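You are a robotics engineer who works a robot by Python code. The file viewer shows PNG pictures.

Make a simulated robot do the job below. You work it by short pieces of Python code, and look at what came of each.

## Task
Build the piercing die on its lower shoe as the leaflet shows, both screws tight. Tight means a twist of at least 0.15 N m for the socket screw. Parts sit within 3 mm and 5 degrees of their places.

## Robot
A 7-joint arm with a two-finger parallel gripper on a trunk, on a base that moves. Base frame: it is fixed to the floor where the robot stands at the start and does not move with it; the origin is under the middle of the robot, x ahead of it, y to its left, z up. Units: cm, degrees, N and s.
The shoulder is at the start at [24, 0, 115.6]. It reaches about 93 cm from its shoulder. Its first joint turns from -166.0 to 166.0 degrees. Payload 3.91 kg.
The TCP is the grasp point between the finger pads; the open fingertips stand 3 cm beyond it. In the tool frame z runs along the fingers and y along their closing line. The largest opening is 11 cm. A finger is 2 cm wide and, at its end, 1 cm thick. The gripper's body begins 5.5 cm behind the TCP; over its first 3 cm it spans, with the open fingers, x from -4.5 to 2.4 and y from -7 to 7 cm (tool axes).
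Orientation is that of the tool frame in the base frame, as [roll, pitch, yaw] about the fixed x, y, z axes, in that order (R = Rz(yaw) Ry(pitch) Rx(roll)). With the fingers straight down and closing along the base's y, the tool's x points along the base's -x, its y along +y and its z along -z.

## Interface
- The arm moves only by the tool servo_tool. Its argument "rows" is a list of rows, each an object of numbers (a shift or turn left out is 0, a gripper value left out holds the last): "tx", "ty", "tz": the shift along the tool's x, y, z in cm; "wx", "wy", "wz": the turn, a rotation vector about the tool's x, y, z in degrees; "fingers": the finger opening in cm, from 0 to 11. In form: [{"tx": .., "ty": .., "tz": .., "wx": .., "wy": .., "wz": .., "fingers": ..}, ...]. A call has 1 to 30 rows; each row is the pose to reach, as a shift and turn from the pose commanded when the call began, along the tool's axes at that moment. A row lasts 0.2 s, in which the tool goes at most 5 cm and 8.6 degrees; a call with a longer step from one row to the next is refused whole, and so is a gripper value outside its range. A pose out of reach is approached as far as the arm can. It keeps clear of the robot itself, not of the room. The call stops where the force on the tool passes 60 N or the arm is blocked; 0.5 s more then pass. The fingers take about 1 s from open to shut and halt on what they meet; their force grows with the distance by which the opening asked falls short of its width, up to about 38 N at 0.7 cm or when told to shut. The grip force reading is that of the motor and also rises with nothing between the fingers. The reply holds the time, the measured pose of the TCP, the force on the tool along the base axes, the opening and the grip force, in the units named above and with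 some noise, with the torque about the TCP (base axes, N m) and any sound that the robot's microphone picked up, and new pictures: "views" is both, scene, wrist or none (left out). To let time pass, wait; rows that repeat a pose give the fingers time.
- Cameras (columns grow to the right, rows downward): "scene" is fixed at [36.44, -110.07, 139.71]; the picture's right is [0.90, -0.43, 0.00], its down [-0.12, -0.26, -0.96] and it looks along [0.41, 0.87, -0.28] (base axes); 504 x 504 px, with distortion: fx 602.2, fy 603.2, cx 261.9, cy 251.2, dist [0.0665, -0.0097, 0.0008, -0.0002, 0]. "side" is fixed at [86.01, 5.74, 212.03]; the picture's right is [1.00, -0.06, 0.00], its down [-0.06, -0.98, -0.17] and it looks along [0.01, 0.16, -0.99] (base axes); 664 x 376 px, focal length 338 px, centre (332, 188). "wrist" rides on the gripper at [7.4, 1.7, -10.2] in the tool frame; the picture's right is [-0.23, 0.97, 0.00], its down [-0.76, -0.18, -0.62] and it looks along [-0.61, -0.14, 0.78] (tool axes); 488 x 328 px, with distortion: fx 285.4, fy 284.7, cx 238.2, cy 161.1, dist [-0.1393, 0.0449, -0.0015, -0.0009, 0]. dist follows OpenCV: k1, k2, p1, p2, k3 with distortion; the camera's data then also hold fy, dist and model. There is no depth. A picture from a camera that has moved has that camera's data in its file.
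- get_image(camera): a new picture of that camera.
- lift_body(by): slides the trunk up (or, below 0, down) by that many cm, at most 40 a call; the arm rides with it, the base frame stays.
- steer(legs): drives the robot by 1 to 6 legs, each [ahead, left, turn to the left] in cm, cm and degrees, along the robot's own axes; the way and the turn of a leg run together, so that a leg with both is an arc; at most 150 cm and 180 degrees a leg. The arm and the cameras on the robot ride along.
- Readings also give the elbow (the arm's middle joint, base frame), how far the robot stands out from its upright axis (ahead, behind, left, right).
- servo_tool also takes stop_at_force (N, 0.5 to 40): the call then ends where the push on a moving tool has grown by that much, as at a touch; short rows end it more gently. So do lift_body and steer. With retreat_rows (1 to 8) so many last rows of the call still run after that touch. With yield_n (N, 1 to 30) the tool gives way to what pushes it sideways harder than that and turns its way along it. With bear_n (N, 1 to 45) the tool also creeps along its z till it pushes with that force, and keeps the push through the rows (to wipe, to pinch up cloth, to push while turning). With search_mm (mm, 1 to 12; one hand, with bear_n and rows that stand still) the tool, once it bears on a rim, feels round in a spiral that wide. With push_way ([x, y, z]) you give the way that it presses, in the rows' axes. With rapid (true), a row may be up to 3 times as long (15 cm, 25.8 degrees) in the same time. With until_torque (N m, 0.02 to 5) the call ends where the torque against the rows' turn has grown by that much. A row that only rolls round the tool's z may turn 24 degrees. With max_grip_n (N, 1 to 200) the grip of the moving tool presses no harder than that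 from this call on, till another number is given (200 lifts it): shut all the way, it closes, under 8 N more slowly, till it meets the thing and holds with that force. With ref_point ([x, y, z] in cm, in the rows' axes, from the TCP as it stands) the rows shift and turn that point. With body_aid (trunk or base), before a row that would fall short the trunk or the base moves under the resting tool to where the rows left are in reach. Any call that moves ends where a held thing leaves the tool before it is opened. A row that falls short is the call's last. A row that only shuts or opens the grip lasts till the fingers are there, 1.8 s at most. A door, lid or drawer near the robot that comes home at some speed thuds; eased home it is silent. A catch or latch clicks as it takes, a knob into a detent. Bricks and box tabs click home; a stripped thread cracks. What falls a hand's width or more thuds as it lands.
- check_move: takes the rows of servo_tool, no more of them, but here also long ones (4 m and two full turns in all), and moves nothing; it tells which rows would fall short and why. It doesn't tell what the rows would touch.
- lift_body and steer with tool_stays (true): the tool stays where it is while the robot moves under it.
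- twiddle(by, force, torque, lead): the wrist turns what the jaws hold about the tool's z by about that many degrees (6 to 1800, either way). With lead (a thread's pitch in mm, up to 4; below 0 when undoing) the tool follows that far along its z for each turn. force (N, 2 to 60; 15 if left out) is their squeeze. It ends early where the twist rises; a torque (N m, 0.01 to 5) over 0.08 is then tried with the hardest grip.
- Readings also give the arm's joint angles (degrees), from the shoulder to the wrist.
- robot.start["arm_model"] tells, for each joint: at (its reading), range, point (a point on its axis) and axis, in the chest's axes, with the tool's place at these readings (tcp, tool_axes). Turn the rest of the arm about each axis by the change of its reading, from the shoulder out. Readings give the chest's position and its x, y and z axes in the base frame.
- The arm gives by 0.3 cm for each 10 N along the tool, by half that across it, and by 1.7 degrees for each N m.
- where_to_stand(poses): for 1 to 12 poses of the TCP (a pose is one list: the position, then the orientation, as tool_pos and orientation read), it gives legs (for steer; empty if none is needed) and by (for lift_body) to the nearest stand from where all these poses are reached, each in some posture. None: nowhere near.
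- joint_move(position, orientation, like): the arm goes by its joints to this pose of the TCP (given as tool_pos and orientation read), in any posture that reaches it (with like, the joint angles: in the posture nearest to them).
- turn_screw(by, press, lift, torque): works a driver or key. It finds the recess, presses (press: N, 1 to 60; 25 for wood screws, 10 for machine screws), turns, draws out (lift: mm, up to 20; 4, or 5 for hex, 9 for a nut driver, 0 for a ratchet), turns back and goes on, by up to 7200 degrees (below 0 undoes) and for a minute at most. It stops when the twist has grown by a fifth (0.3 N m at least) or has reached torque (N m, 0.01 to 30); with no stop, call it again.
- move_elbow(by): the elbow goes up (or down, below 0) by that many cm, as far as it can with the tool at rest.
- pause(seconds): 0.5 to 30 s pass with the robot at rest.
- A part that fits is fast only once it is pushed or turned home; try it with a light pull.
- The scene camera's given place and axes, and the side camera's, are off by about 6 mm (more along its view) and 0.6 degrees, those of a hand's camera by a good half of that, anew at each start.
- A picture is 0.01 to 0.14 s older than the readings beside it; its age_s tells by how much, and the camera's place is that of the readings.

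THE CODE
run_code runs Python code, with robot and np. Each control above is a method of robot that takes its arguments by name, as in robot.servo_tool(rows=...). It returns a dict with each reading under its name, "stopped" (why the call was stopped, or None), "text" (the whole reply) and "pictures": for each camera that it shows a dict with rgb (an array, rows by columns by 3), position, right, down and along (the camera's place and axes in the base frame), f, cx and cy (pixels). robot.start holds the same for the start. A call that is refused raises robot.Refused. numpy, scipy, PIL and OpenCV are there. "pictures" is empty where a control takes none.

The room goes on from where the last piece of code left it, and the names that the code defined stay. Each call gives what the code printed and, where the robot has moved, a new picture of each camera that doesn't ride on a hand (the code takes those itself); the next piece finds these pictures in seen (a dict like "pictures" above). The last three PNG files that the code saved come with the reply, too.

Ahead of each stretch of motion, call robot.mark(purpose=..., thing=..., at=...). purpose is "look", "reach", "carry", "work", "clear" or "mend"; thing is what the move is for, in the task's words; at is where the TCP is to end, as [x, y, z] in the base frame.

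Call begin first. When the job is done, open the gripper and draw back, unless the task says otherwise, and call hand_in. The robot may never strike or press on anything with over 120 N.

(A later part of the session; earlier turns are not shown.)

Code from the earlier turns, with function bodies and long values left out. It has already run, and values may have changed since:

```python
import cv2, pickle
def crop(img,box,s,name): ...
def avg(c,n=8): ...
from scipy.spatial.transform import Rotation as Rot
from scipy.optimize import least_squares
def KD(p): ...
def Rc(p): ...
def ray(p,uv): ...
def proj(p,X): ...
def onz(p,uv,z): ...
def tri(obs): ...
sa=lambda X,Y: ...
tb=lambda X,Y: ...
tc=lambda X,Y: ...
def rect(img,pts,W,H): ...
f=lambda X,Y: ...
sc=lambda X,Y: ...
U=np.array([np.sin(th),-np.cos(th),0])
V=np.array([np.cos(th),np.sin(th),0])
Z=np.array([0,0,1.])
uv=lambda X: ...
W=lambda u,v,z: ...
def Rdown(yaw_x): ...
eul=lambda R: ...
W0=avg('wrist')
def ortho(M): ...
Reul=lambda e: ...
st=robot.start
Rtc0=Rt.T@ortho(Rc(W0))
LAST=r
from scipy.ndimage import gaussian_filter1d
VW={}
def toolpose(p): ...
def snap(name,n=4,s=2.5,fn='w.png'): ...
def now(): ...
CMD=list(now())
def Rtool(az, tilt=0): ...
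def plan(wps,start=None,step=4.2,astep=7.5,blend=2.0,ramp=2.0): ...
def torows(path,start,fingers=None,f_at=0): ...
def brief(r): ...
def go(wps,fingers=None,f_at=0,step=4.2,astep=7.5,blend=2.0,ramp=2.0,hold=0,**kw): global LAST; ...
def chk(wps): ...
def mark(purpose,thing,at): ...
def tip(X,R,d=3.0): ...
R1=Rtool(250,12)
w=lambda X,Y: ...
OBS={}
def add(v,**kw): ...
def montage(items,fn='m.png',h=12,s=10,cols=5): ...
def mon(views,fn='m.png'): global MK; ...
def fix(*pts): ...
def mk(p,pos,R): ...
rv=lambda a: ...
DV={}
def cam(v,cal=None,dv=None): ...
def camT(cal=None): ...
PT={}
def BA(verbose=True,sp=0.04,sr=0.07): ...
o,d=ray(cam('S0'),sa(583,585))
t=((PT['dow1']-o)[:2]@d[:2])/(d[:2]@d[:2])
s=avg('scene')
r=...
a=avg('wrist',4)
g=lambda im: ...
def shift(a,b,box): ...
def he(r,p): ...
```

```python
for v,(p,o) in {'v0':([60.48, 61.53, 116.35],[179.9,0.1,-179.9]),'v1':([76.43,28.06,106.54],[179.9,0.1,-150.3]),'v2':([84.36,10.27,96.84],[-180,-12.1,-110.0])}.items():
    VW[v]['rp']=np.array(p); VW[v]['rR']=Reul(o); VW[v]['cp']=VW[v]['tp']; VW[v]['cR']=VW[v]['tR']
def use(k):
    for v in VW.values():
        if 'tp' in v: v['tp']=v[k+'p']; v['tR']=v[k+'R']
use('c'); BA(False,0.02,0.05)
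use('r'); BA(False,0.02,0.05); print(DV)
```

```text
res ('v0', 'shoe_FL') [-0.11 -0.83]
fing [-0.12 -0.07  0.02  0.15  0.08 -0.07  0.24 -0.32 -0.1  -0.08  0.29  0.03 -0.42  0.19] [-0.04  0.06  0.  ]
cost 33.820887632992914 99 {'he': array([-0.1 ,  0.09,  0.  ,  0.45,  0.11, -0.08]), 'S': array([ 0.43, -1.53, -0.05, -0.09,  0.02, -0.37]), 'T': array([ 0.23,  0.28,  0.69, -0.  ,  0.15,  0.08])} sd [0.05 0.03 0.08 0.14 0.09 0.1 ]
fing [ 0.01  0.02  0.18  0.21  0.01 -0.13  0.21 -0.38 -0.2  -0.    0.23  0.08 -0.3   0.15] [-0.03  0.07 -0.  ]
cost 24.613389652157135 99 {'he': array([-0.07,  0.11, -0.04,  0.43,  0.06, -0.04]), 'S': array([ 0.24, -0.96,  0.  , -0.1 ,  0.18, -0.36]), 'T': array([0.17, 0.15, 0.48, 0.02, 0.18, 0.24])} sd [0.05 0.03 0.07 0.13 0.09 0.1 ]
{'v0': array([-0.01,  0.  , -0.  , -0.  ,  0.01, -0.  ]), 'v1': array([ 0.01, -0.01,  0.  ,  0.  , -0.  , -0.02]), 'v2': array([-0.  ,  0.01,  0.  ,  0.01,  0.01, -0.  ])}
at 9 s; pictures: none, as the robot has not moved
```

```python
LAST=r
def now(): return np.array(LAST['tool_pos'],float),Reul(LAST['orientation'])
def snap(name,n=3,s=2.5,fn='w.png'):
    p=avg('wrist',n); p['cp'],p['cR']=toolpose(p); p['rp'],p['rR']=now(); p['tp'],p['tR']=now(); p['width']=LAST['width']; VW[name]=p
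    if fn: crop(p['rgb'],(0,0,488,328),s,fn)
    return p
def go(wps,fingers=None,f_at=0,step=4.2,astep=7.5,blend=2.0,ramp=2.0,hold=0,sync=True,**kw):
    global LAST
    if sync: CMD[:]=now()
    path=plan(wps,None,step,astep,blend,ramp); path+= [path[-1]]*hold; goal=path[-1]
    while path:
        part,path=path[:30],path[30:]
        r=robot.servo_tool(rows=torows(part,CMD,fingers,f_at),**kw); LAST=r; f_at=max(0,f_at-30)
        if r['stopped'] or 'bear_n' in kw or 'yield_n' in kw:
            CMD[:]=now(); break
        CMD[:]=part[-1]
    brief(r); p,R=now(); print('   err',p-goal[0],np.degrees(Rot.from_matrix(R@goal[1].T).as_rotvec()),'tip',uv(p+3*R[:,2]))
    return r
def grip(wd,n=1,**kw):
    global LAST
    LAST=robot.servo_tool(rows=[{'fingers':float(wd)}]*n,**kw); brief(LAST); return LAST
def tipnow():
    p,R=now(); return p+3*R[:,2]
BA(True,0.03,0.06)
d1=onz(cam('v2'),OBS[('v2','dow1')],PT['dow1'][2]); print(uv(d1))
go([tip(d1+Z*3,R1),tip(d1-Z*0.85,R1)],fingers=2.6,step=3)
snap('v3')
```

```text
fing [ 0.02  0.02  0.19  0.21  0.   -0.13  0.2  -0.38 -0.2  -0.    0.22  0.08 -0.29  0.15] [-0.03  0.07 -0.  ]
cost 24.27340606415651 99 {'he': array([-0.07,  0.11, -0.04,  0.41,  0.06, -0.04]), 'S': array([ 0.25, -0.92,  0.01, -0.11,  0.18, -0.36]), 'T': array([0.16, 0.14, 0.47, 0.03, 0.18, 0.25])} sd [0.05 0.03 0.08 0.15 0.09 0.1 ]
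v0 [-0.01 -0.   -0.01 -0.    0.01 -0.01]
v1 [ 0.02 -0.01 -0.    0.    0.01 -0.02]
v2 [-0.    0.01  0.01  0.01  0.01 -0.01]
shoe_FL [-12.49  -4.43  87.73] [0.06 0.07 0.09]
shoe_FR [12.32 -4.61 87.73] [0.04 0.05 0.09]
shoe_BR [12.38  6.23 87.73] [0.05 0.06 0.09]
shoe_BL [-12.56   6.41  87.73] [0.09 0.07 0.09]
holeL [-5.42  1.93 87.73] [0.06 0.06 0.09]
holeR [ 5.32  1.85 87.73] [0.05 0.05 0.09]
postLtop [-8.26  0.8  98.73] [0.11 0.16 0.15]
postRtop [ 8.33  0.84 98.08] [0.05 0.04 0.11]
spr1 [-7.22 20.12 90.81] [0.12 0.15 0.13]
spr2 [ 0.76 15.12 90.81] [0.1  0.07 0.13]
dow1 [19.93  1.94 87.76] [0.04 0.05 0.11]
dow2 [41.54  9.32 87.76] [0.09 0.11 0.11]
redH1 [20.54 19.69 88.43] [0.11 0.14 0.15]
redH2 [37.58 19.63 88.43] [0.13 0.14 0.15]
redShank [29.08 19.69 92.31] [0.1  0.08 0.13]
grH1 [40.33 -4.73 86.55] [0.11 0.14 0.14]
grH2 [56.14  1.41 86.54] [0.13 0.16 0.14]
grmid [48.05 -1.21 86.54] [0.12 0.15 0.14]
p1 [-37.44  15.14  91.12] [0.13 0.07 0.14]
p3 [-28.45  15.15  91.12] [0.12 0.07 0.14]
keybase [-23.96  21.01  87.53] [0.13 0.08 0.16]
keytop [-23.82  21.03  97.01] [0.14 0.17 0.18]
scr2 [-32.89  21.11  88.93] [0.14 0.08 0.17]
dieH [-31.47  34.39  86.36] [0.17 0.22 0.24]
blockFR [-21.14  12.5   87.44] [0.11 0.07 0.14]
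boltL [-13.65   1.15  86.28] [0.07 0.07 0.11]
[19.94  1.95 87.76]
t 10.7 pos [85.59 10.6  89.96] uv [19.52  2.44 89.96] ori [-180.0, -12.1, -110.1] F [-0.5, -0.3, 0.5] T [0.01, 0.02, 0.01] w 2.56 g 0.1 q [81.8, 91.3, -99.4, 112.1, 80.1, -90.2, -38.8]  
   > joints allow a turn about the tool's z of: [220.0, -130.0]
   err [ 0.13 -0.04  0.11] [-0.09  0.03 -0.1 ] tip [20.02  2.05 87.03]
at 11 s; pictures: scene, side, w.png
```

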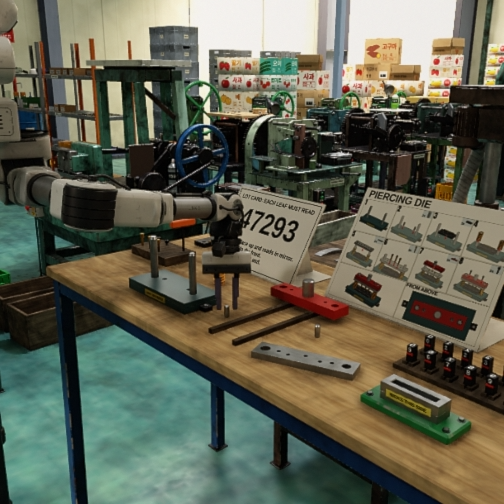

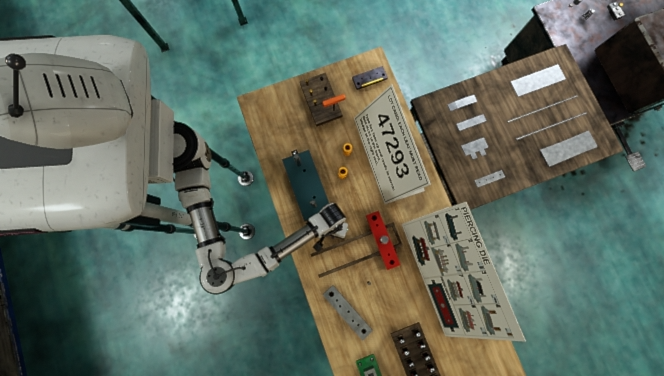

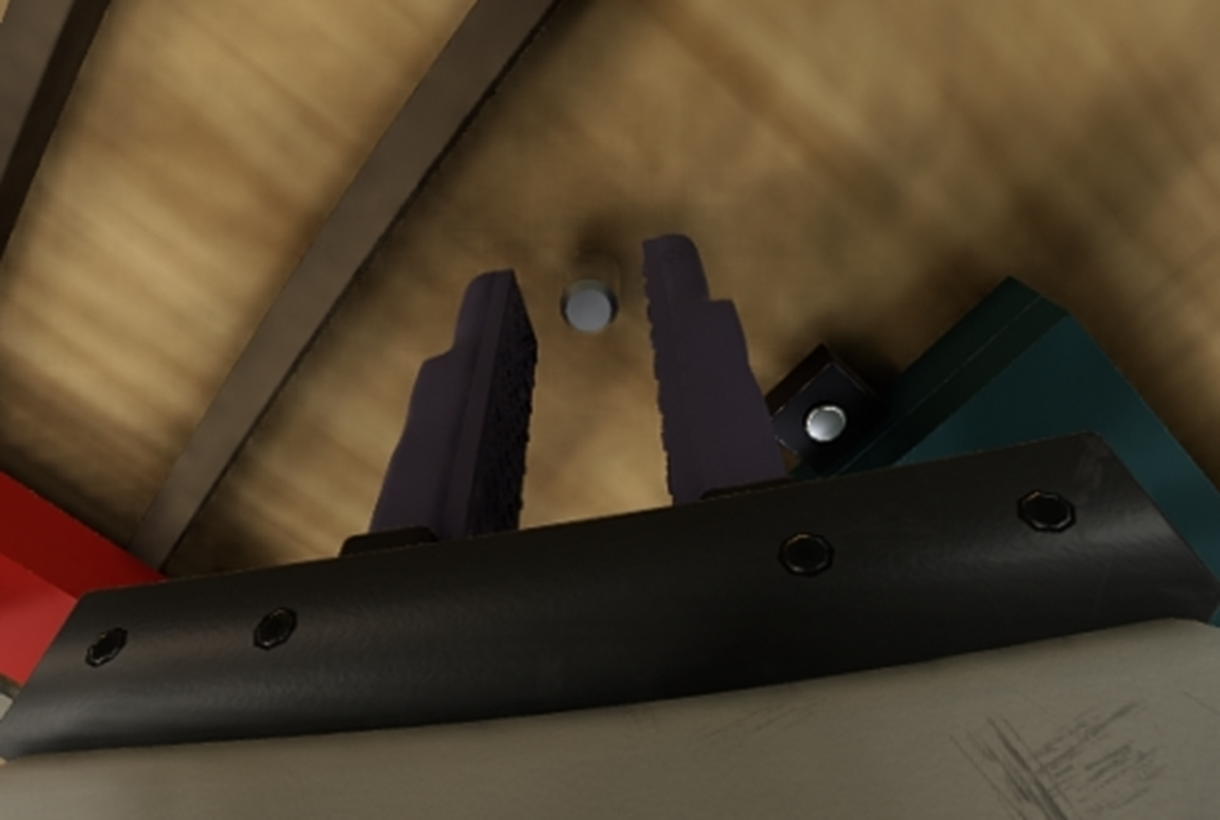

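```python
add('v3',dow1=(589,310),shoe_FR=(1068,316),boltR=(826,425),shoeb_FR=(1009,276))
add('v2',shoeb_FR=(884,241))
mon(['v3'])
```

```text
at 11 s; pictures: m.png
```

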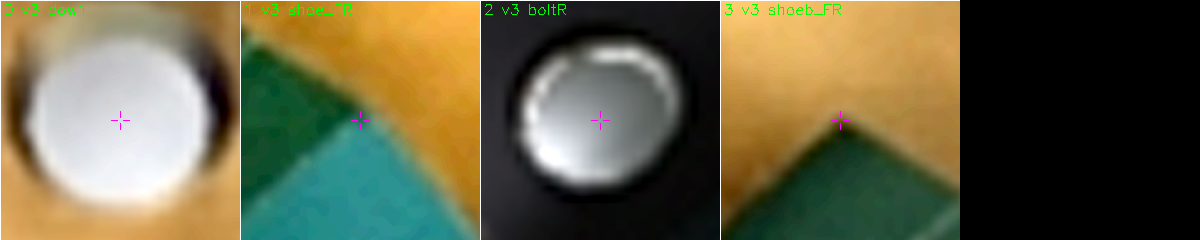

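```python
fix((119,123),(367,108),(596,122),(841,116))
BA(False,0.03,0.06); print(DV)
for n in ['dow1','shoe_FR','shoeb_FR','holeR','holeL','postRtop']: print(n,uv(PT[n]))
d1=onz(cam('v3'),OBS[('v3','dow1')],PT['dow1'][2]); p,R=now(); print(uv(d1),R.T@(d1-p))
```

```text
fing [-0.02  0.    0.18  0.19  0.02 -0.11  0.2  -0.36 -0.2  -0.01  0.24  0.07 -0.3   0.16] [-0.03  0.07 -0.  ]
cost 27.38542522979539 105 {'he': array([-0.04,  0.1 , -0.02,  0.31,  0.09, -0.03]), 'S': array([ 0.21, -0.92, -0.04, -0.07,  0.21, -0.42]), 'T': array([0.15, 0.15, 0.47, 0.03, 0.21, 0.24])} sd [0.05 0.03 0.07 0.13 0.09 0.09]
{'v0': array([-0.02,  0.  , -0.01,  0.02,  0.03, -0.01]), 'v1': array([ 0.03, -0.01,  0.  , -0.  , -0.01, -0.01]), 'v2': array([ 0.03,  0.02,  0.01,  0.01, -0.02, -0.01]), 'v3': array([-0.05, -0.01,  0.  ,  0.  ,  0.01, -0.  ])}
dow1 [19.92  2.   87.78]
shoe_FR [12.33 -4.55 87.72]
shoeb_FR [12.24 -4.59 84.81]
holeR [ 5.32  1.9  87.72]
holeL [-5.42  1.98 87.72]
postRtop [ 8.33  0.87 98.08]
[19.92  2.06 87.78] [0.08 0.06 2.24]
at 11 s; pictures: none, as the robot has not moved
```

```python
def rel(d):  # base-frame shift as a row
    t=now()[1].T@np.array(d,float); return dict(tx=float(t[0]),ty=float(t[1]),tz=float(t[2]))
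def rows(rs,**kw):
    global LAST
    LAST=robot.servo_tool(rows=rs,**kw); brief(LAST); print('   tip',uv(tipnow())); return LAST
a=rel(-0.14*Z)
rows([a,dict(a,fingers=0)],max_grip_n=30)
snap('v4')
```

```text
t 11.8 pos [85.56 10.63 89.87] uv [19.48  2.42 89.87] ori [-180.0, -12.1, -110.1] F [1.1, -0.3, 0.3] T [-0.03, 0.0, -0.02] w 1.08 g 26.3 q [81.8, 91.3, -99.5, 112.1, 80.0, -90.2, -38.7]  
   > joints allow a turn about the tool's z of: [220.0, -130.0]
   tip [19.98  2.03 86.94]
at 12 s; pictures: scene, side, w.png
```

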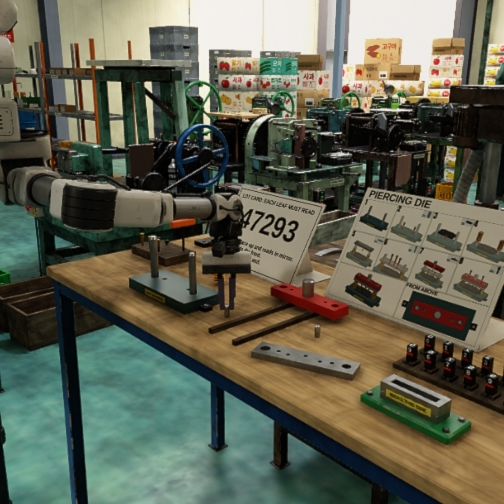

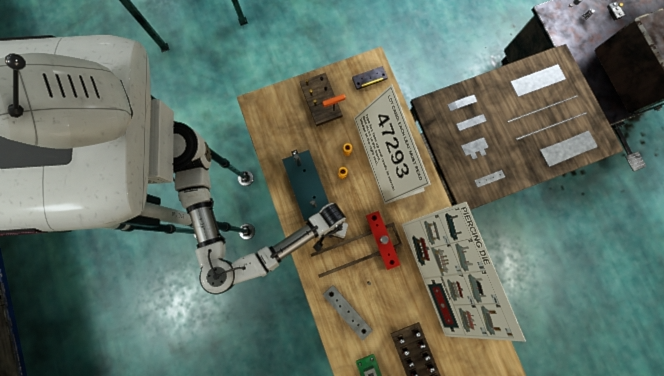

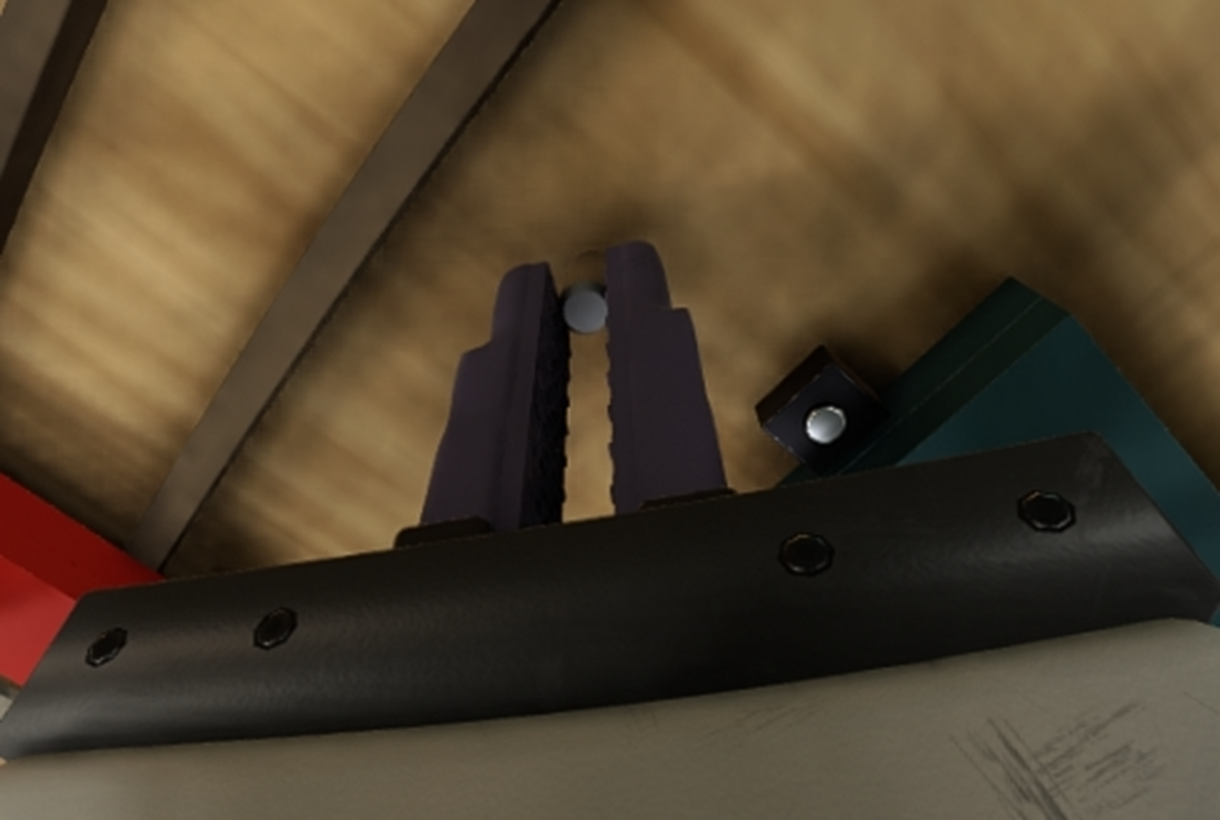

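```python
d1=onz(cam('v4'),w(586,312),87.78); p,R=now(); top_t=R.T@(d1-p); bot_t=R.T@(d1-2.86*Z-p); print(top_t,bot_t); RG=R
mark('carry','dowel pin',PT['holeR']-1.5*Z-RG@bot_t)
go([tip(W(20,2.1,91),RG),tip(W(17,4,95),RG),tip(W(8.5,6.2,95),RG),tip(W(5.5,4.2,94.5),RG),(PT['holeR']+4*Z-RG@bot_t,RG)],step=3.5)
snap('v5')
```

```text
[0.11 0.01 2.16] [-0.49  0.01  4.96]
t 14.7 pos [81.26 24.39 96.76] uv [ 5.07  2.4  96.76] ori [-180.0, -12.1, -110.1] F [-0.1, 0.8, -0.8] T [0.02, 0.0, 0.0] w 1.08 g 26.2 q [74.5, 96.4, -90.8, 129.1, 91.3, -97.0, -15.5]  
   > joints allow a turn about the tool's z of: [190.0, -150.0]
   err [ 0.2  -0.13  0.09] [ 0. -0.  0.] tip [ 5.57  2.02 93.83]
at 15 s; pictures: scene, side, w.png
```

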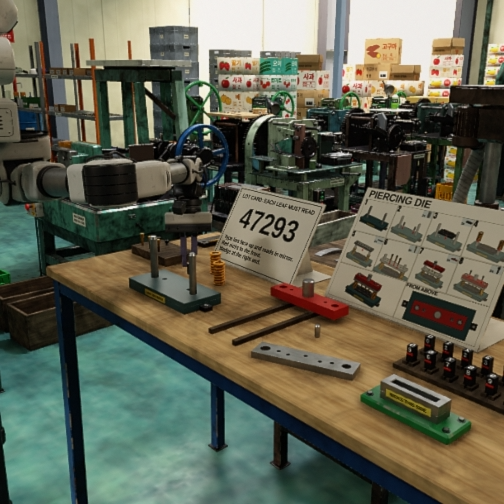

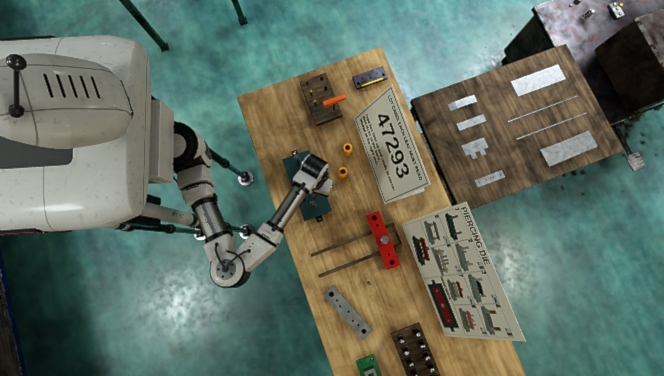

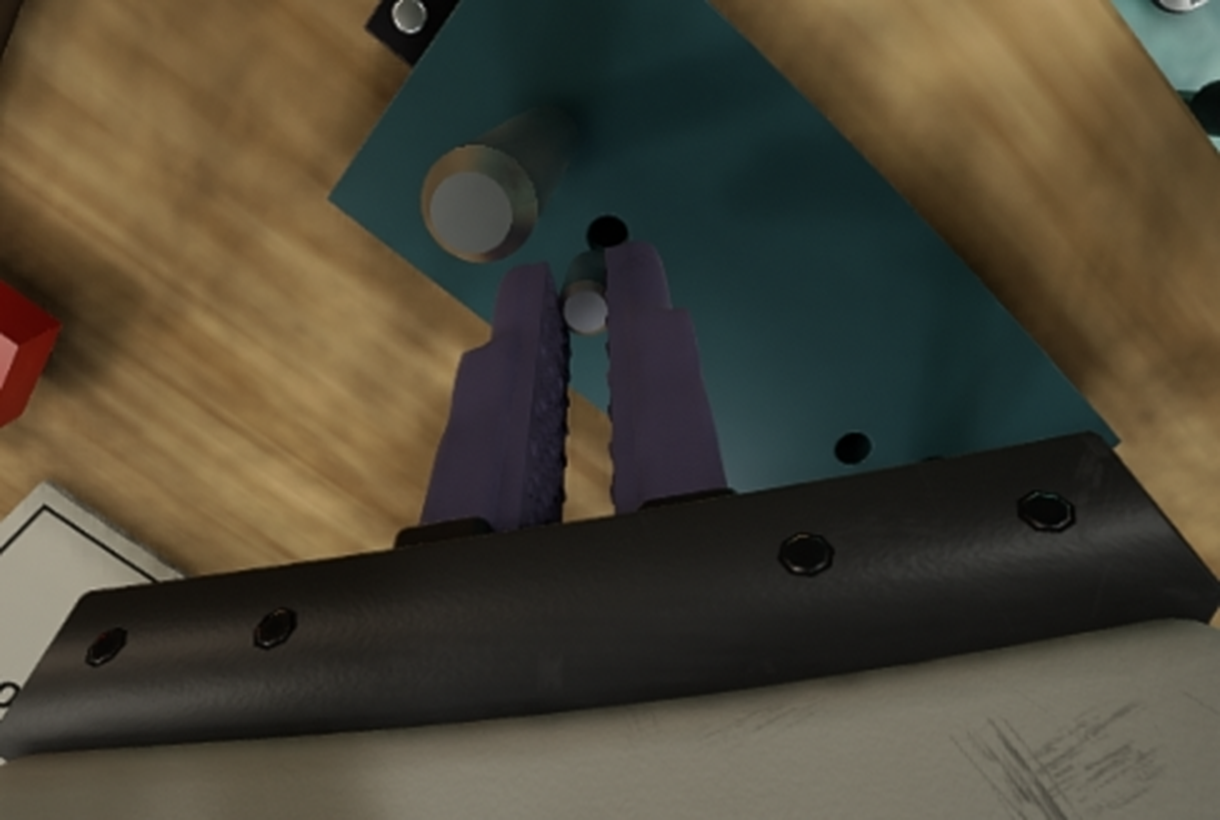

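```python
from scipy.ndimage import map_coordinates
def circ(v,q,z,rad,band=0.25,sign=0,it=3,arc=None,ret=False,c=None):
    c=c or cam(v); img=VW[v]['rgb'].astype(float); C=onz(c,q,z); r=rad
    an=np.radians(np.arange(0,360,6) if arc is None else np.arange(arc[0],arc[1],4)); dirs=np.outer(np.cos(an),U)+np.outer(np.sin(an),V)
    for i in range(it):
        rs=r+np.linspace(-band,band,61)*(1 if i==0 else .6); pts=[];ws=[]
        for d in dirs:
            px=proj(c,C+np.outer(rs,d)); pr=np.stack([map_coordinates(img[...,k],[px[:,1],px[:,0]],order=1,mode='nearest') for k in range(3)],1)
            sg=0.5/np.linalg.norm(px[1]-px[0]); gr=gaussian_filter1d(pr,sg,axis=0,order=1,mode='nearest')
            m=np.linalg.norm(gr,axis=1) if sign==0 else sign*gr.sum(1); j=np.argmax(m); pts.append(C+rs[j]*d); ws.append(max(m[j],0))
        pts=np.array(pts); ws=np.minimum(np.array(ws)/np.median(ws),1)
        s=least_squares(lambda x:ws*(np.linalg.norm(pts[:,:2]-x[:2],axis=1)-x[2]),[C[0],C[1],r],loss='cauchy',f_scale=0.015); C=np.r_[s.x[:2],z]; r=s.x[2]
    inl=np.mean(np.abs(s.fun)<0.03)
    return (proj(c,C)[0],C,2*r,inl)
def addc(v,name,q,z,rad,**kw):
    px,C,d,inl=circ(v,w(*q),z,rad,**kw); OBS[(v,name)]=tuple(px); print(v,name,'moved',px-w(*q),uv(C),'dia %.3f inl %.2f'%(d,inl))
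addc('v5','holeR',(607,233),87.72,0.6,sign=1); addc('v5','holeL',(852,448),87.72,0.6,sign=1); addc('v5','postRtop',(471,213),98.08,0.54,band=.1)
addc('v1','holeR',(467,172),87.72,0.6,sign=1); addc('v1','holeL',(723,171),87.72,0.6,sign=1); addc('v1','postRtop',(313,267),98.08,0.54,band=.15)
add('v5',shoe_BR=(328,200),boltR=(408,16))
BA(False,0.03,0.06); print(DV)
for n in ['dow1','shoe_FR','shoeb_FR','holeR','holeL','postRtop']: print(n,uv(PT[n]))
p,R=now(); print('bottom',uv(p+R@bot_t),'hole',uv(onz(cam('v5'),OBS[('v5','holeR')],PT['holeR'][2])))
crop(np.hstack([VW['v4']['rgb'][80:145,205:270],VW['v5']['rgb'][80:145,205:270]])*2,(0,0,130,65),9,'a.png')
```

```text
v5 holeR moved [0.21 1.28] [ 5.3   1.99 87.72] dia 1.199 inl 0.93
v5 holeL moved [0.3  0.26] [-5.46  2.05 87.72] dia 1.219 inl 1.00
v5 postRtop moved [-0.11  0.25] [ 8.32  0.93 98.08] dia 1.192 inl 1.00
v1 holeR moved [0.26 0.35] [ 5.31  1.9  87.72] dia 1.208 inl 0.92
v1 holeL moved [0.46 0.16] [-5.43  1.98 87.72] dia 1.207 inl 1.00
v1 postRtop moved [0.25 0.31] [ 8.3   0.86 98.08] dia 1.200 inl 1.00
fing [-0.03  0.09  0.2   0.26 -0.01 -0.18  0.16 -0.45 -0.2   0.03  0.25  0.09 -0.29  0.13] [-0.03  0.07  0.  ]
cost 29.91999036590107 115 {'he': array([-0.03,  0.09, -0.01,  0.26,  0.15,  0.03]), 'S': array([ 0.17, -0.96, -0.11, -0.05,  0.22, -0.39]), 'T': array([0.17, 0.18, 0.5 , 0.03, 0.22, 0.26])} sd [0.04 0.03 0.07 0.11 0.08 0.08]
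{'v0': array([-0.02,  0.  , -0.01,  0.01,  0.03, -0.  ]), 'v1': array([ 0.03, -0.01,  0.  ,  0.01, -0.02, -0.01]), 'v2': array([ 0.05,  0.02,  0.02,  0.02, -0.03, -0.01]), 'v3': array([-0.04,  0.  ,  0.  ,  0.  ,  0.01, -0.01]), 'v5': array([-0.02, -0.02, -0.01, -0.02,  0.02, -0.01])}
dow1 [19.91  2.03 87.74]
shoe_FR [12.3  -4.54 87.7 ]
shoeb_FR [12.22 -4.57 84.8 ]
holeR [ 5.3   1.95 87.7 ]
holeL [-5.47  2.03 87.7 ]
postRtop [ 8.34  0.91 98.05]
bottom [ 5.51  2.06 91.81] hole [ 5.29  1.99 87.7 ]
at 15 s; pictures: a.png
```

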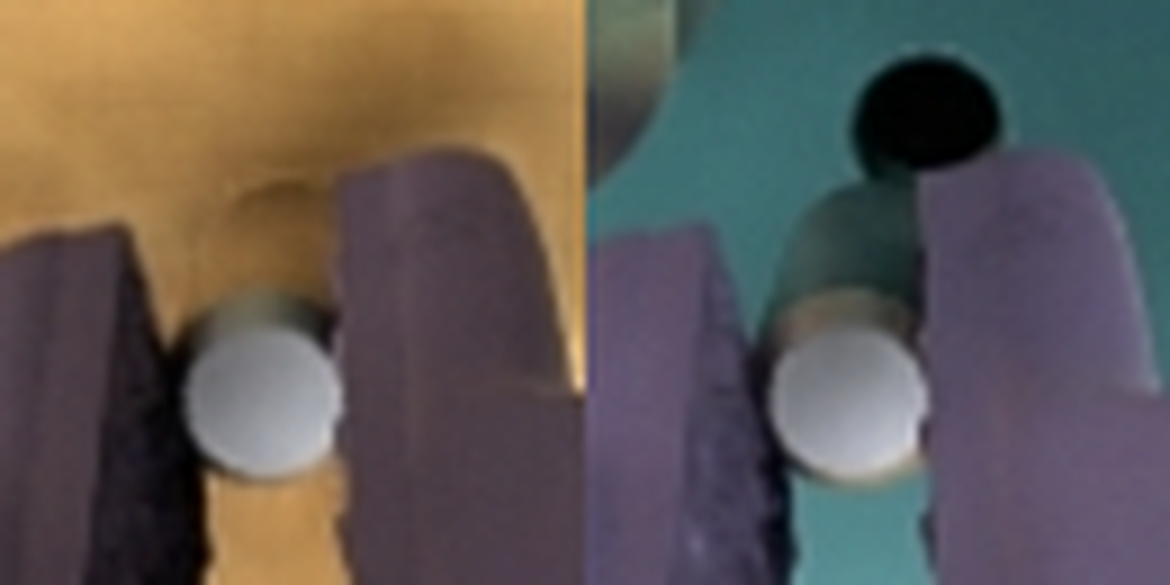

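```python
H=W(5.29,1.98,87.7)
go([(H+2.5*Z-RG@bot_t,RG),(H+0.4*Z-RG@bot_t,RG)],step=1.5,blend=1)
p,R=now(); print('bottom',uv(p+R@bot_t))
```

```text
t 16.0 pos [81.11 24.59 93.07] uv [ 4.83  2.32 93.07] ori [-180.0, -12.1, -110.1] F [-0.7, 0.2, 0.2] T [0.02, -0.02, 0.01] w 1.08 g 26.4 q [73.9, 93.5, -95.8, 129.4, 86.1, -95.0, -14.4]  
   > joints allow a turn about the tool's z of: [190.0, -150.0]
   err [-0.01  0.01  0.02] [-0. -0.  0.] tip [ 5.33  1.94 90.14]
bottom [ 5.27  1.97 88.12]
at 16 s; pictures: scene, side
```

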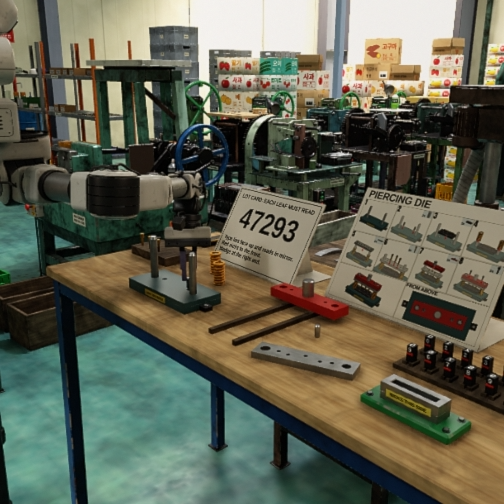

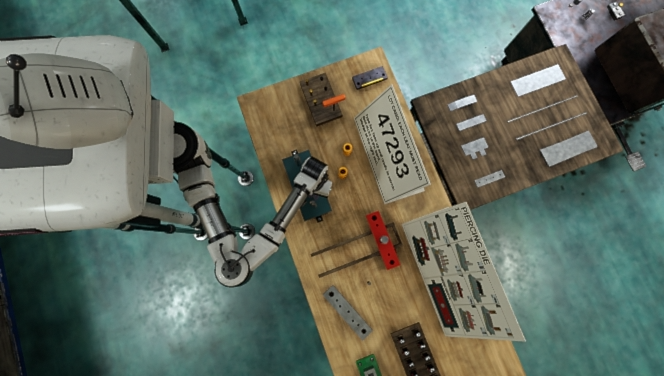

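```python
go([(H-1.8*Z-RG@bot_t,RG)],step=0.22,blend=0.01,ramp=0,stop_at_force=8)
p,R=now(); print('bottom',uv(p+R@bot_t)); snap('v6')
s=avg('scene',4); crop(s['rgb'],(130,190,240,320),8,'a.png')
```

```text
t 18.6 pos [80.97 24.62 91.39] uv [ 4.76  2.19 91.39] ori [-180.0, -12.1, -110.1] F [0.5, 0.2, 1.4] T [0.03, 0.02, 0.02] w 1.08 g 26.1 q [73.7, 93.2, -98.0, 129.3, 84.4, -93.5, -14.1] STOP stopped in row 10: the force on the tool changed by as much as was asked; the commanded pose now lies on the row's line, as far along as the tool got
   > joints allow a turn about the tool's z of: [190.0, -150.0]
   > stopped in row 10: the force on the tool changed by as much as was asked; the commanded pose now lies on the row's line, as far along as the tool got
   err [-0.15  0.04  0.54] [-0. -0.  0.] tip [ 5.26  1.81 88.46]
bottom [ 5.2   1.85 86.44]
at 19 s; pictures: scene, side, w.png, a.png
```

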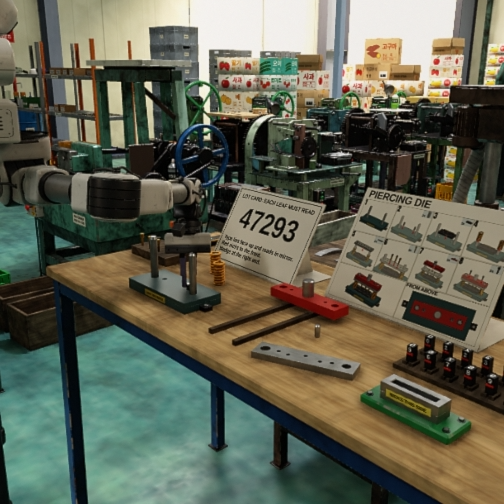

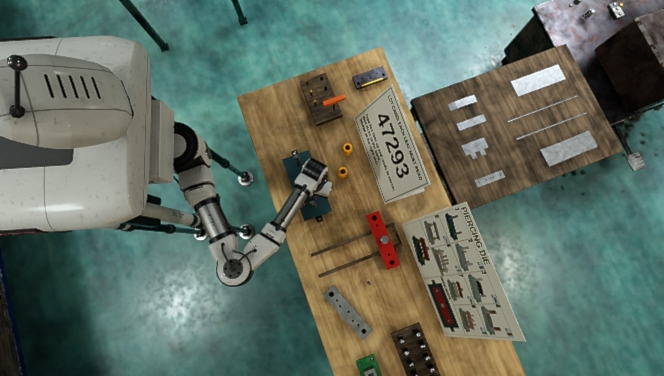

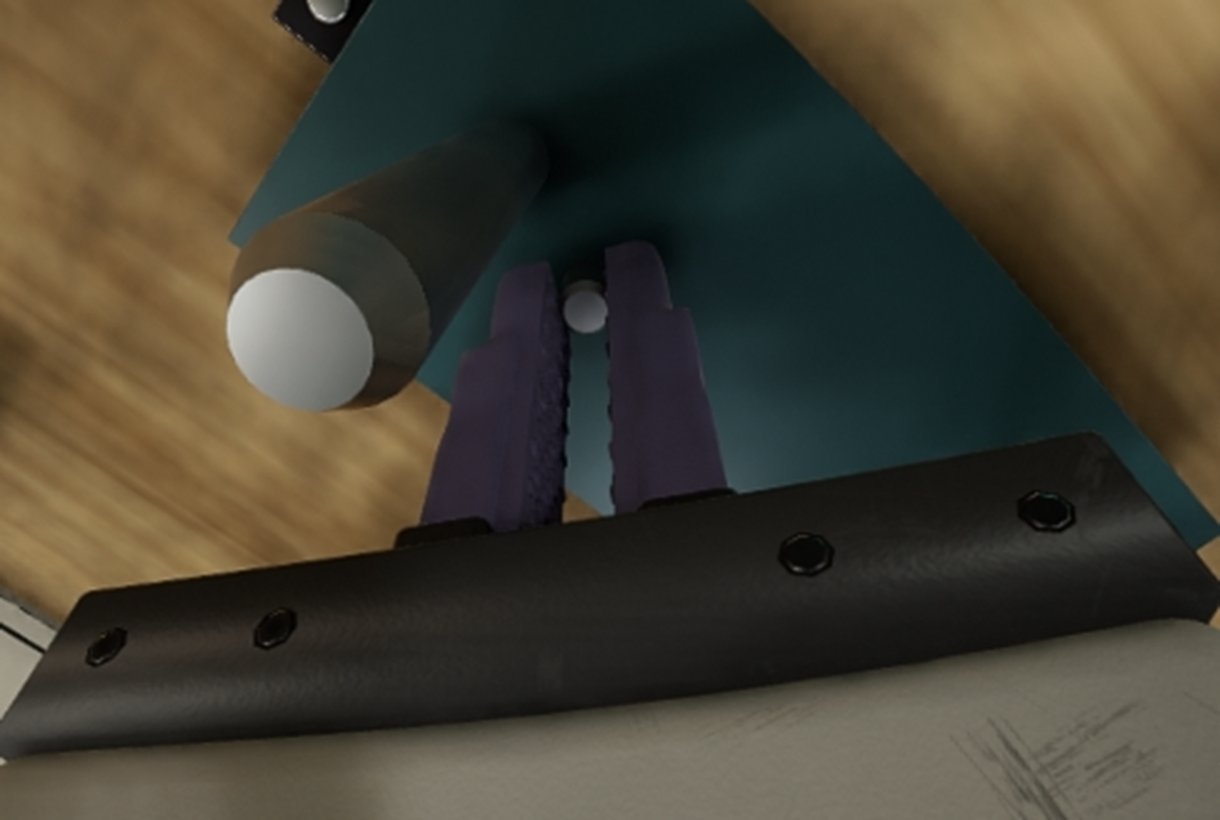

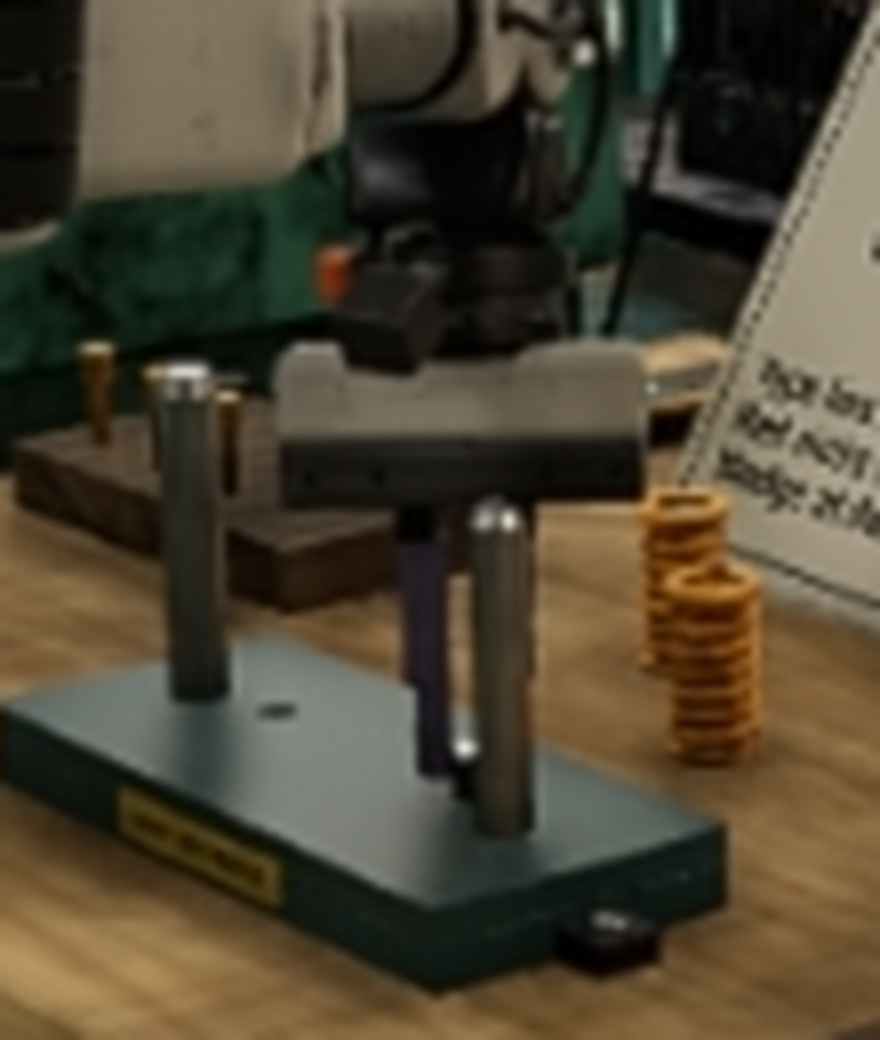

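```python
mark('work','dowel pin',now()[0])
rows([rel(-Z*d) for d in (0.15,0.3,0.45,0.6,0.7)],stop_at_force=16)
p,R=now(); print('bottom',uv(p+R@bot_t))
```

```text
t 19.9 pos [80.88 24.62 91.25] uv [ 4.73  2.11 91.25] ori [-179.6, -12.1, -110.1] F [2.8, 0.0, 14.0] T [-0.07, -0.03, -0.01] w 1.09 g 26.6 q [73.7, 92.9, -98.3, 129.4, 83.7, -93.4, -14.0]  
   > joints allow a turn about the tool's z of: [190.0, -150.0]
   tip [ 5.25  1.74 88.32]
bottom [ 5.2   1.79 86.3 ]
at 20 s; pictures: scene, side
```

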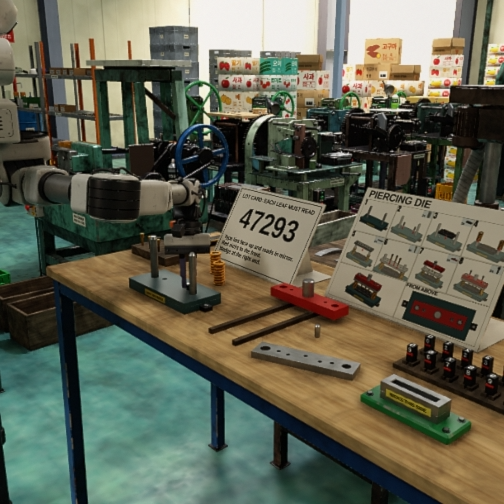

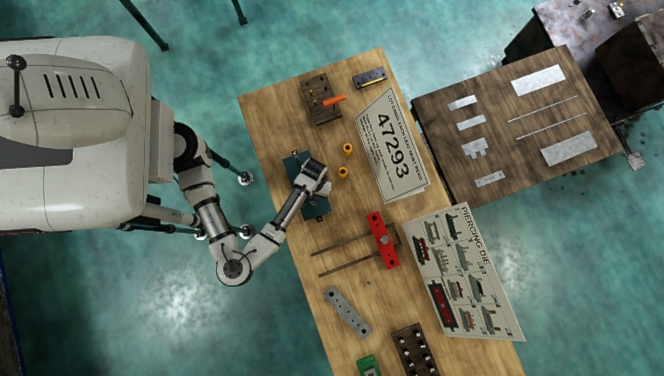

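```python
mark('clear','dowel pin',now()[0]+11*Z)
a=rel(0.6*Z); rows([a,dict(a,fingers=2.8)])
R2=Rtool(107,12); d2=PT['dow2'].copy()
mark('reach','dowel pin',tip(d2-0.85*Z,R2)[0])
t=tipnow()
go([tip(t+7*Z,RG),tip(t+12.5*Z+U*0.5+V*1.5,Rtool(243,12)),tip(W(25,6.5,100),Rtool(175,12)),tip(d2+7*Z,Rtool(112,12)),tip(d2+4*Z,R2)],blend=3)
snap('v7')
```

```text
t 21.4 pos [80.84 24.5  91.35] uv [ 4.84  2.03 91.35] ori [179.8, -12.1, -110.0] F [-0.2, 0.0, 0.5] T [0.01, 0.0, 0.01] w 2.78 g 0.0 q [73.9, 92.9, -98.2, 129.4, 84.2, -93.5, -14.2]  
   > joints allow a turn about the tool's z of: [190.0, -150.0]
   tip [ 5.33  1.64 88.42]
t 27.1 pos [99.11 -8.71 94.8 ] uv [41.98  9.6  94.8 ] ori [179.9, -12.0, 107.1] F [-0.3, 0.5, -0.5] T [0.03, 0.02, 0.01] w 2.78 g 0.1 q [48.2, 90.6, -98.2, 13.9, 105.7, -98.0, 39.0]  
   > joints allow a turn about the tool's z of: [130.0, -210.0]
   err [0.14 0.23 0.13] [ 0.03 -0.09  0.08] tip [41.35  9.61 91.87]
at 27 s; pictures: scene, side, w.png
```

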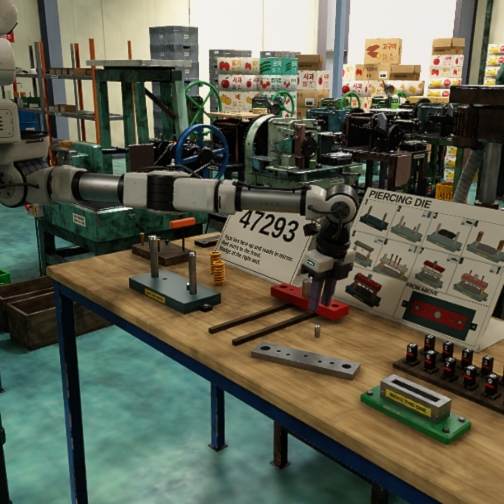

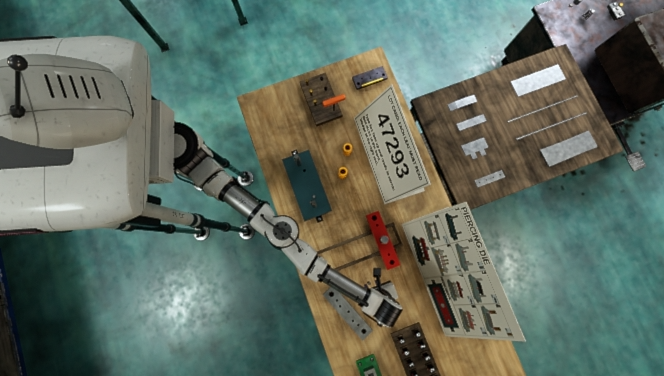

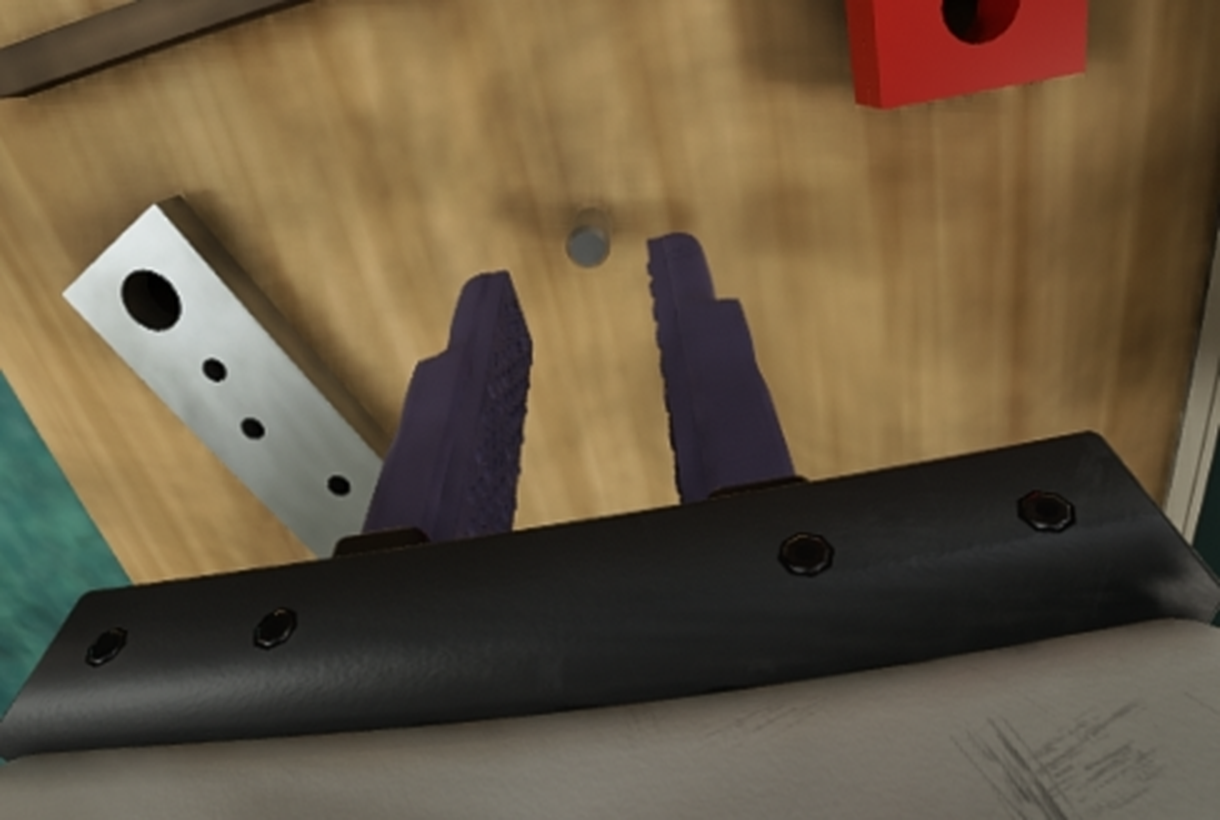

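```python
addc('v7','dow2',(587,249),87.74,0.42,band=.08)
addc('v7','grH1',(151,300),86.5,1.0,sign=1); addc('v7','grmid',(338,485),86.5,0.4,sign=1)
addc('v7','grS1',(214,370),86.5,0.4,sign=1); addc('v7','grP1',(252,428),86.5,0.4,sign=1)
addc('v6','postRtop',(300,338),98.05,0.6,band=.06); del OBS[('v6','postRtop')]
BA(False,0.04,0.06); print(DV)
for n in ['dow2','holeR','holeL','postRtop','grH1','grmid']: print(n,uv(PT[n]))
d2=onz(cam('v7'),OBS[('v7','dow2')],PT['dow2'][2]); print(uv(d2))
R2=Rtool(107,9); CMD[:]=now(); chk([tip(d2+2*Z,R2),tip(d2-0.95*Z,R2)]); print(LAST['chest position'])
mon(['v7'])
```

```text
v7 dow2 moved [0.1  0.34] [41.36  9.37 87.74] dia 0.927 inl 1.00
v7 grH1 moved [0.03 0.36] [40.06 -4.51 86.5 ] dia 2.012 inl 1.00
v7 grmid moved [0.38 0.31] [47.72 -1.   86.5 ] dia 0.806 inl 1.00
v7 grS1 moved [0.23 0.15] [42.74 -3.47 86.5 ] dia 0.809 inl 0.97
v7 grP1 moved [0.29 0.29] [45.01 -3.11 86.5 ] dia 0.806 inl 1.00
v6 postRtop moved [-0.37  1.99] [ 8.27  0.77 98.05] dia 1.171 inl 1.00
  res ('S0', 'redShank') [ 0.31 -0.64]
fing [-0.09  0.08  0.13  0.24 -0.   -0.21  0.16 -0.5  -0.17 -0.    0.27  0.05 -0.35  0.12] [-0.04  0.07 -0.01]
cost 30.287691225734438 121 {'he': array([-0.04,  0.08, -0.01,  0.26,  0.18,  0.04]), 'S': array([ 0.25, -0.63, -0.32, -0.01,  0.23, -0.38]), 'T': array([ 0.16, -0.2 ,  0.08,  0.25,  0.2 ,  0.25])} sd [0.04 0.02 0.07 0.12 0.08 0.08]
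{'v0': array([-0.02, -0.  , -0.01,  0.  ,  0.03, -0.01]), 'v1': array([ 0.04, -0.01, -0.01,  0.02, -0.  , -0.02]), 'v2': array([ 0.05,  0.04,  0.02,  0.02, -0.02, -0.01]), 'v3': array([-0.05,  0.01,  0.  ,  0.  ,  0.01, -0.01]), 'v5': array([-0.03, -0.02, -0.02, -0.01,  0.01, -0.01]), 'v7': array([ 0.01, -0.02,  0.01, -0.01,  0.  ,  0.01])}
dow2 [41.4   9.38 87.74]
holeR [ 5.29  1.95 87.71]
holeL [-5.47  2.03 87.71]
postRtop [ 8.33  0.91 98.05]
grH1 [40.12 -4.57 86.43]
grmid [47.81 -1.05 86.43]
[41.37  9.37 87.74]
every row is in reach
[35.93, 34.67, 115.36]
at 27 s; pictures: scene, side, m.png
```

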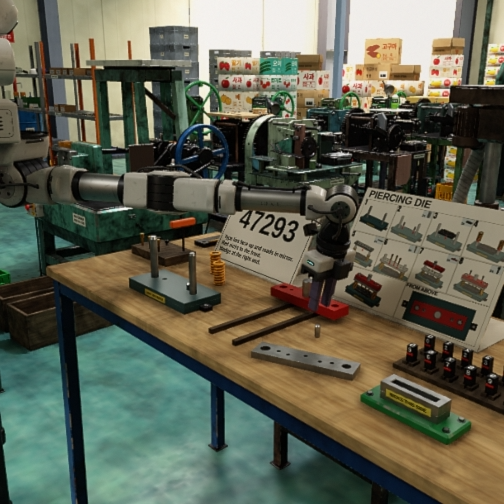

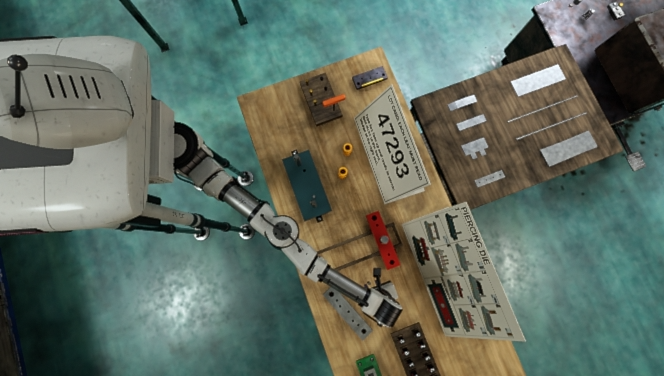

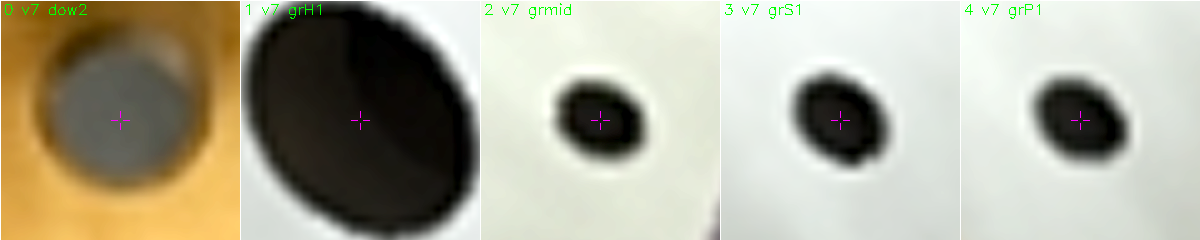

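```python
go([tip(d2+1.5*Z,R2),tip(d2-1.0*Z,R2)],step=2.5,blend=1)
snap('v8',fn='a.png')
px,C,d,inl=circ('v8',proj(cam('v8'),d2)[0],87.74,0.45,band=.12); p,R=now(); e=R.T@(C-p); print(uv(C),d,inl,e)
if abs(e[1])<0.15:
    grip(0); snap('v9')
```

```text
t 28.5 pos [98.74 -8.64 89.43] uv [41.8   9.27 89.43] ori [179.9, -8.8, 107.1] F [0.5, -0.1, 0.0] T [-0.02, 0.02, 0.01] w 2.78 g 0.1 q [56.7, 87.7, -98.3, 31.8, 102.4, -89.6, 47.6]  
   > joints allow a turn about the tool's z of: [120.0, -220.0]
   err [-0.11  0.01 -0.28] [-0.16 -0.15  0.08] tip [41.34  9.28 86.47]
[41.42  9.41 87.74] 0.9022196278610836 0.8833333333333333 [0.12 0.14 1.73]
t 29.7 pos [98.73 -8.64 89.42] uv [41.8   9.26 89.42] ori [179.9, -8.8, 107.1] F [0.1, 0.4, 0.4] T [0.04, -0.03, -0.02] w 1.09 g 27.5 q [56.7, 87.7, -98.3, 31.9, 102.4, -89.6, 47.6]  
   > mean force: [-0.15, -0.08, -0.02]
   > joints allow a turn about the tool's z of: [120.0, -220.0]
at 30 s; pictures: scene, side, a.png, w.png
```

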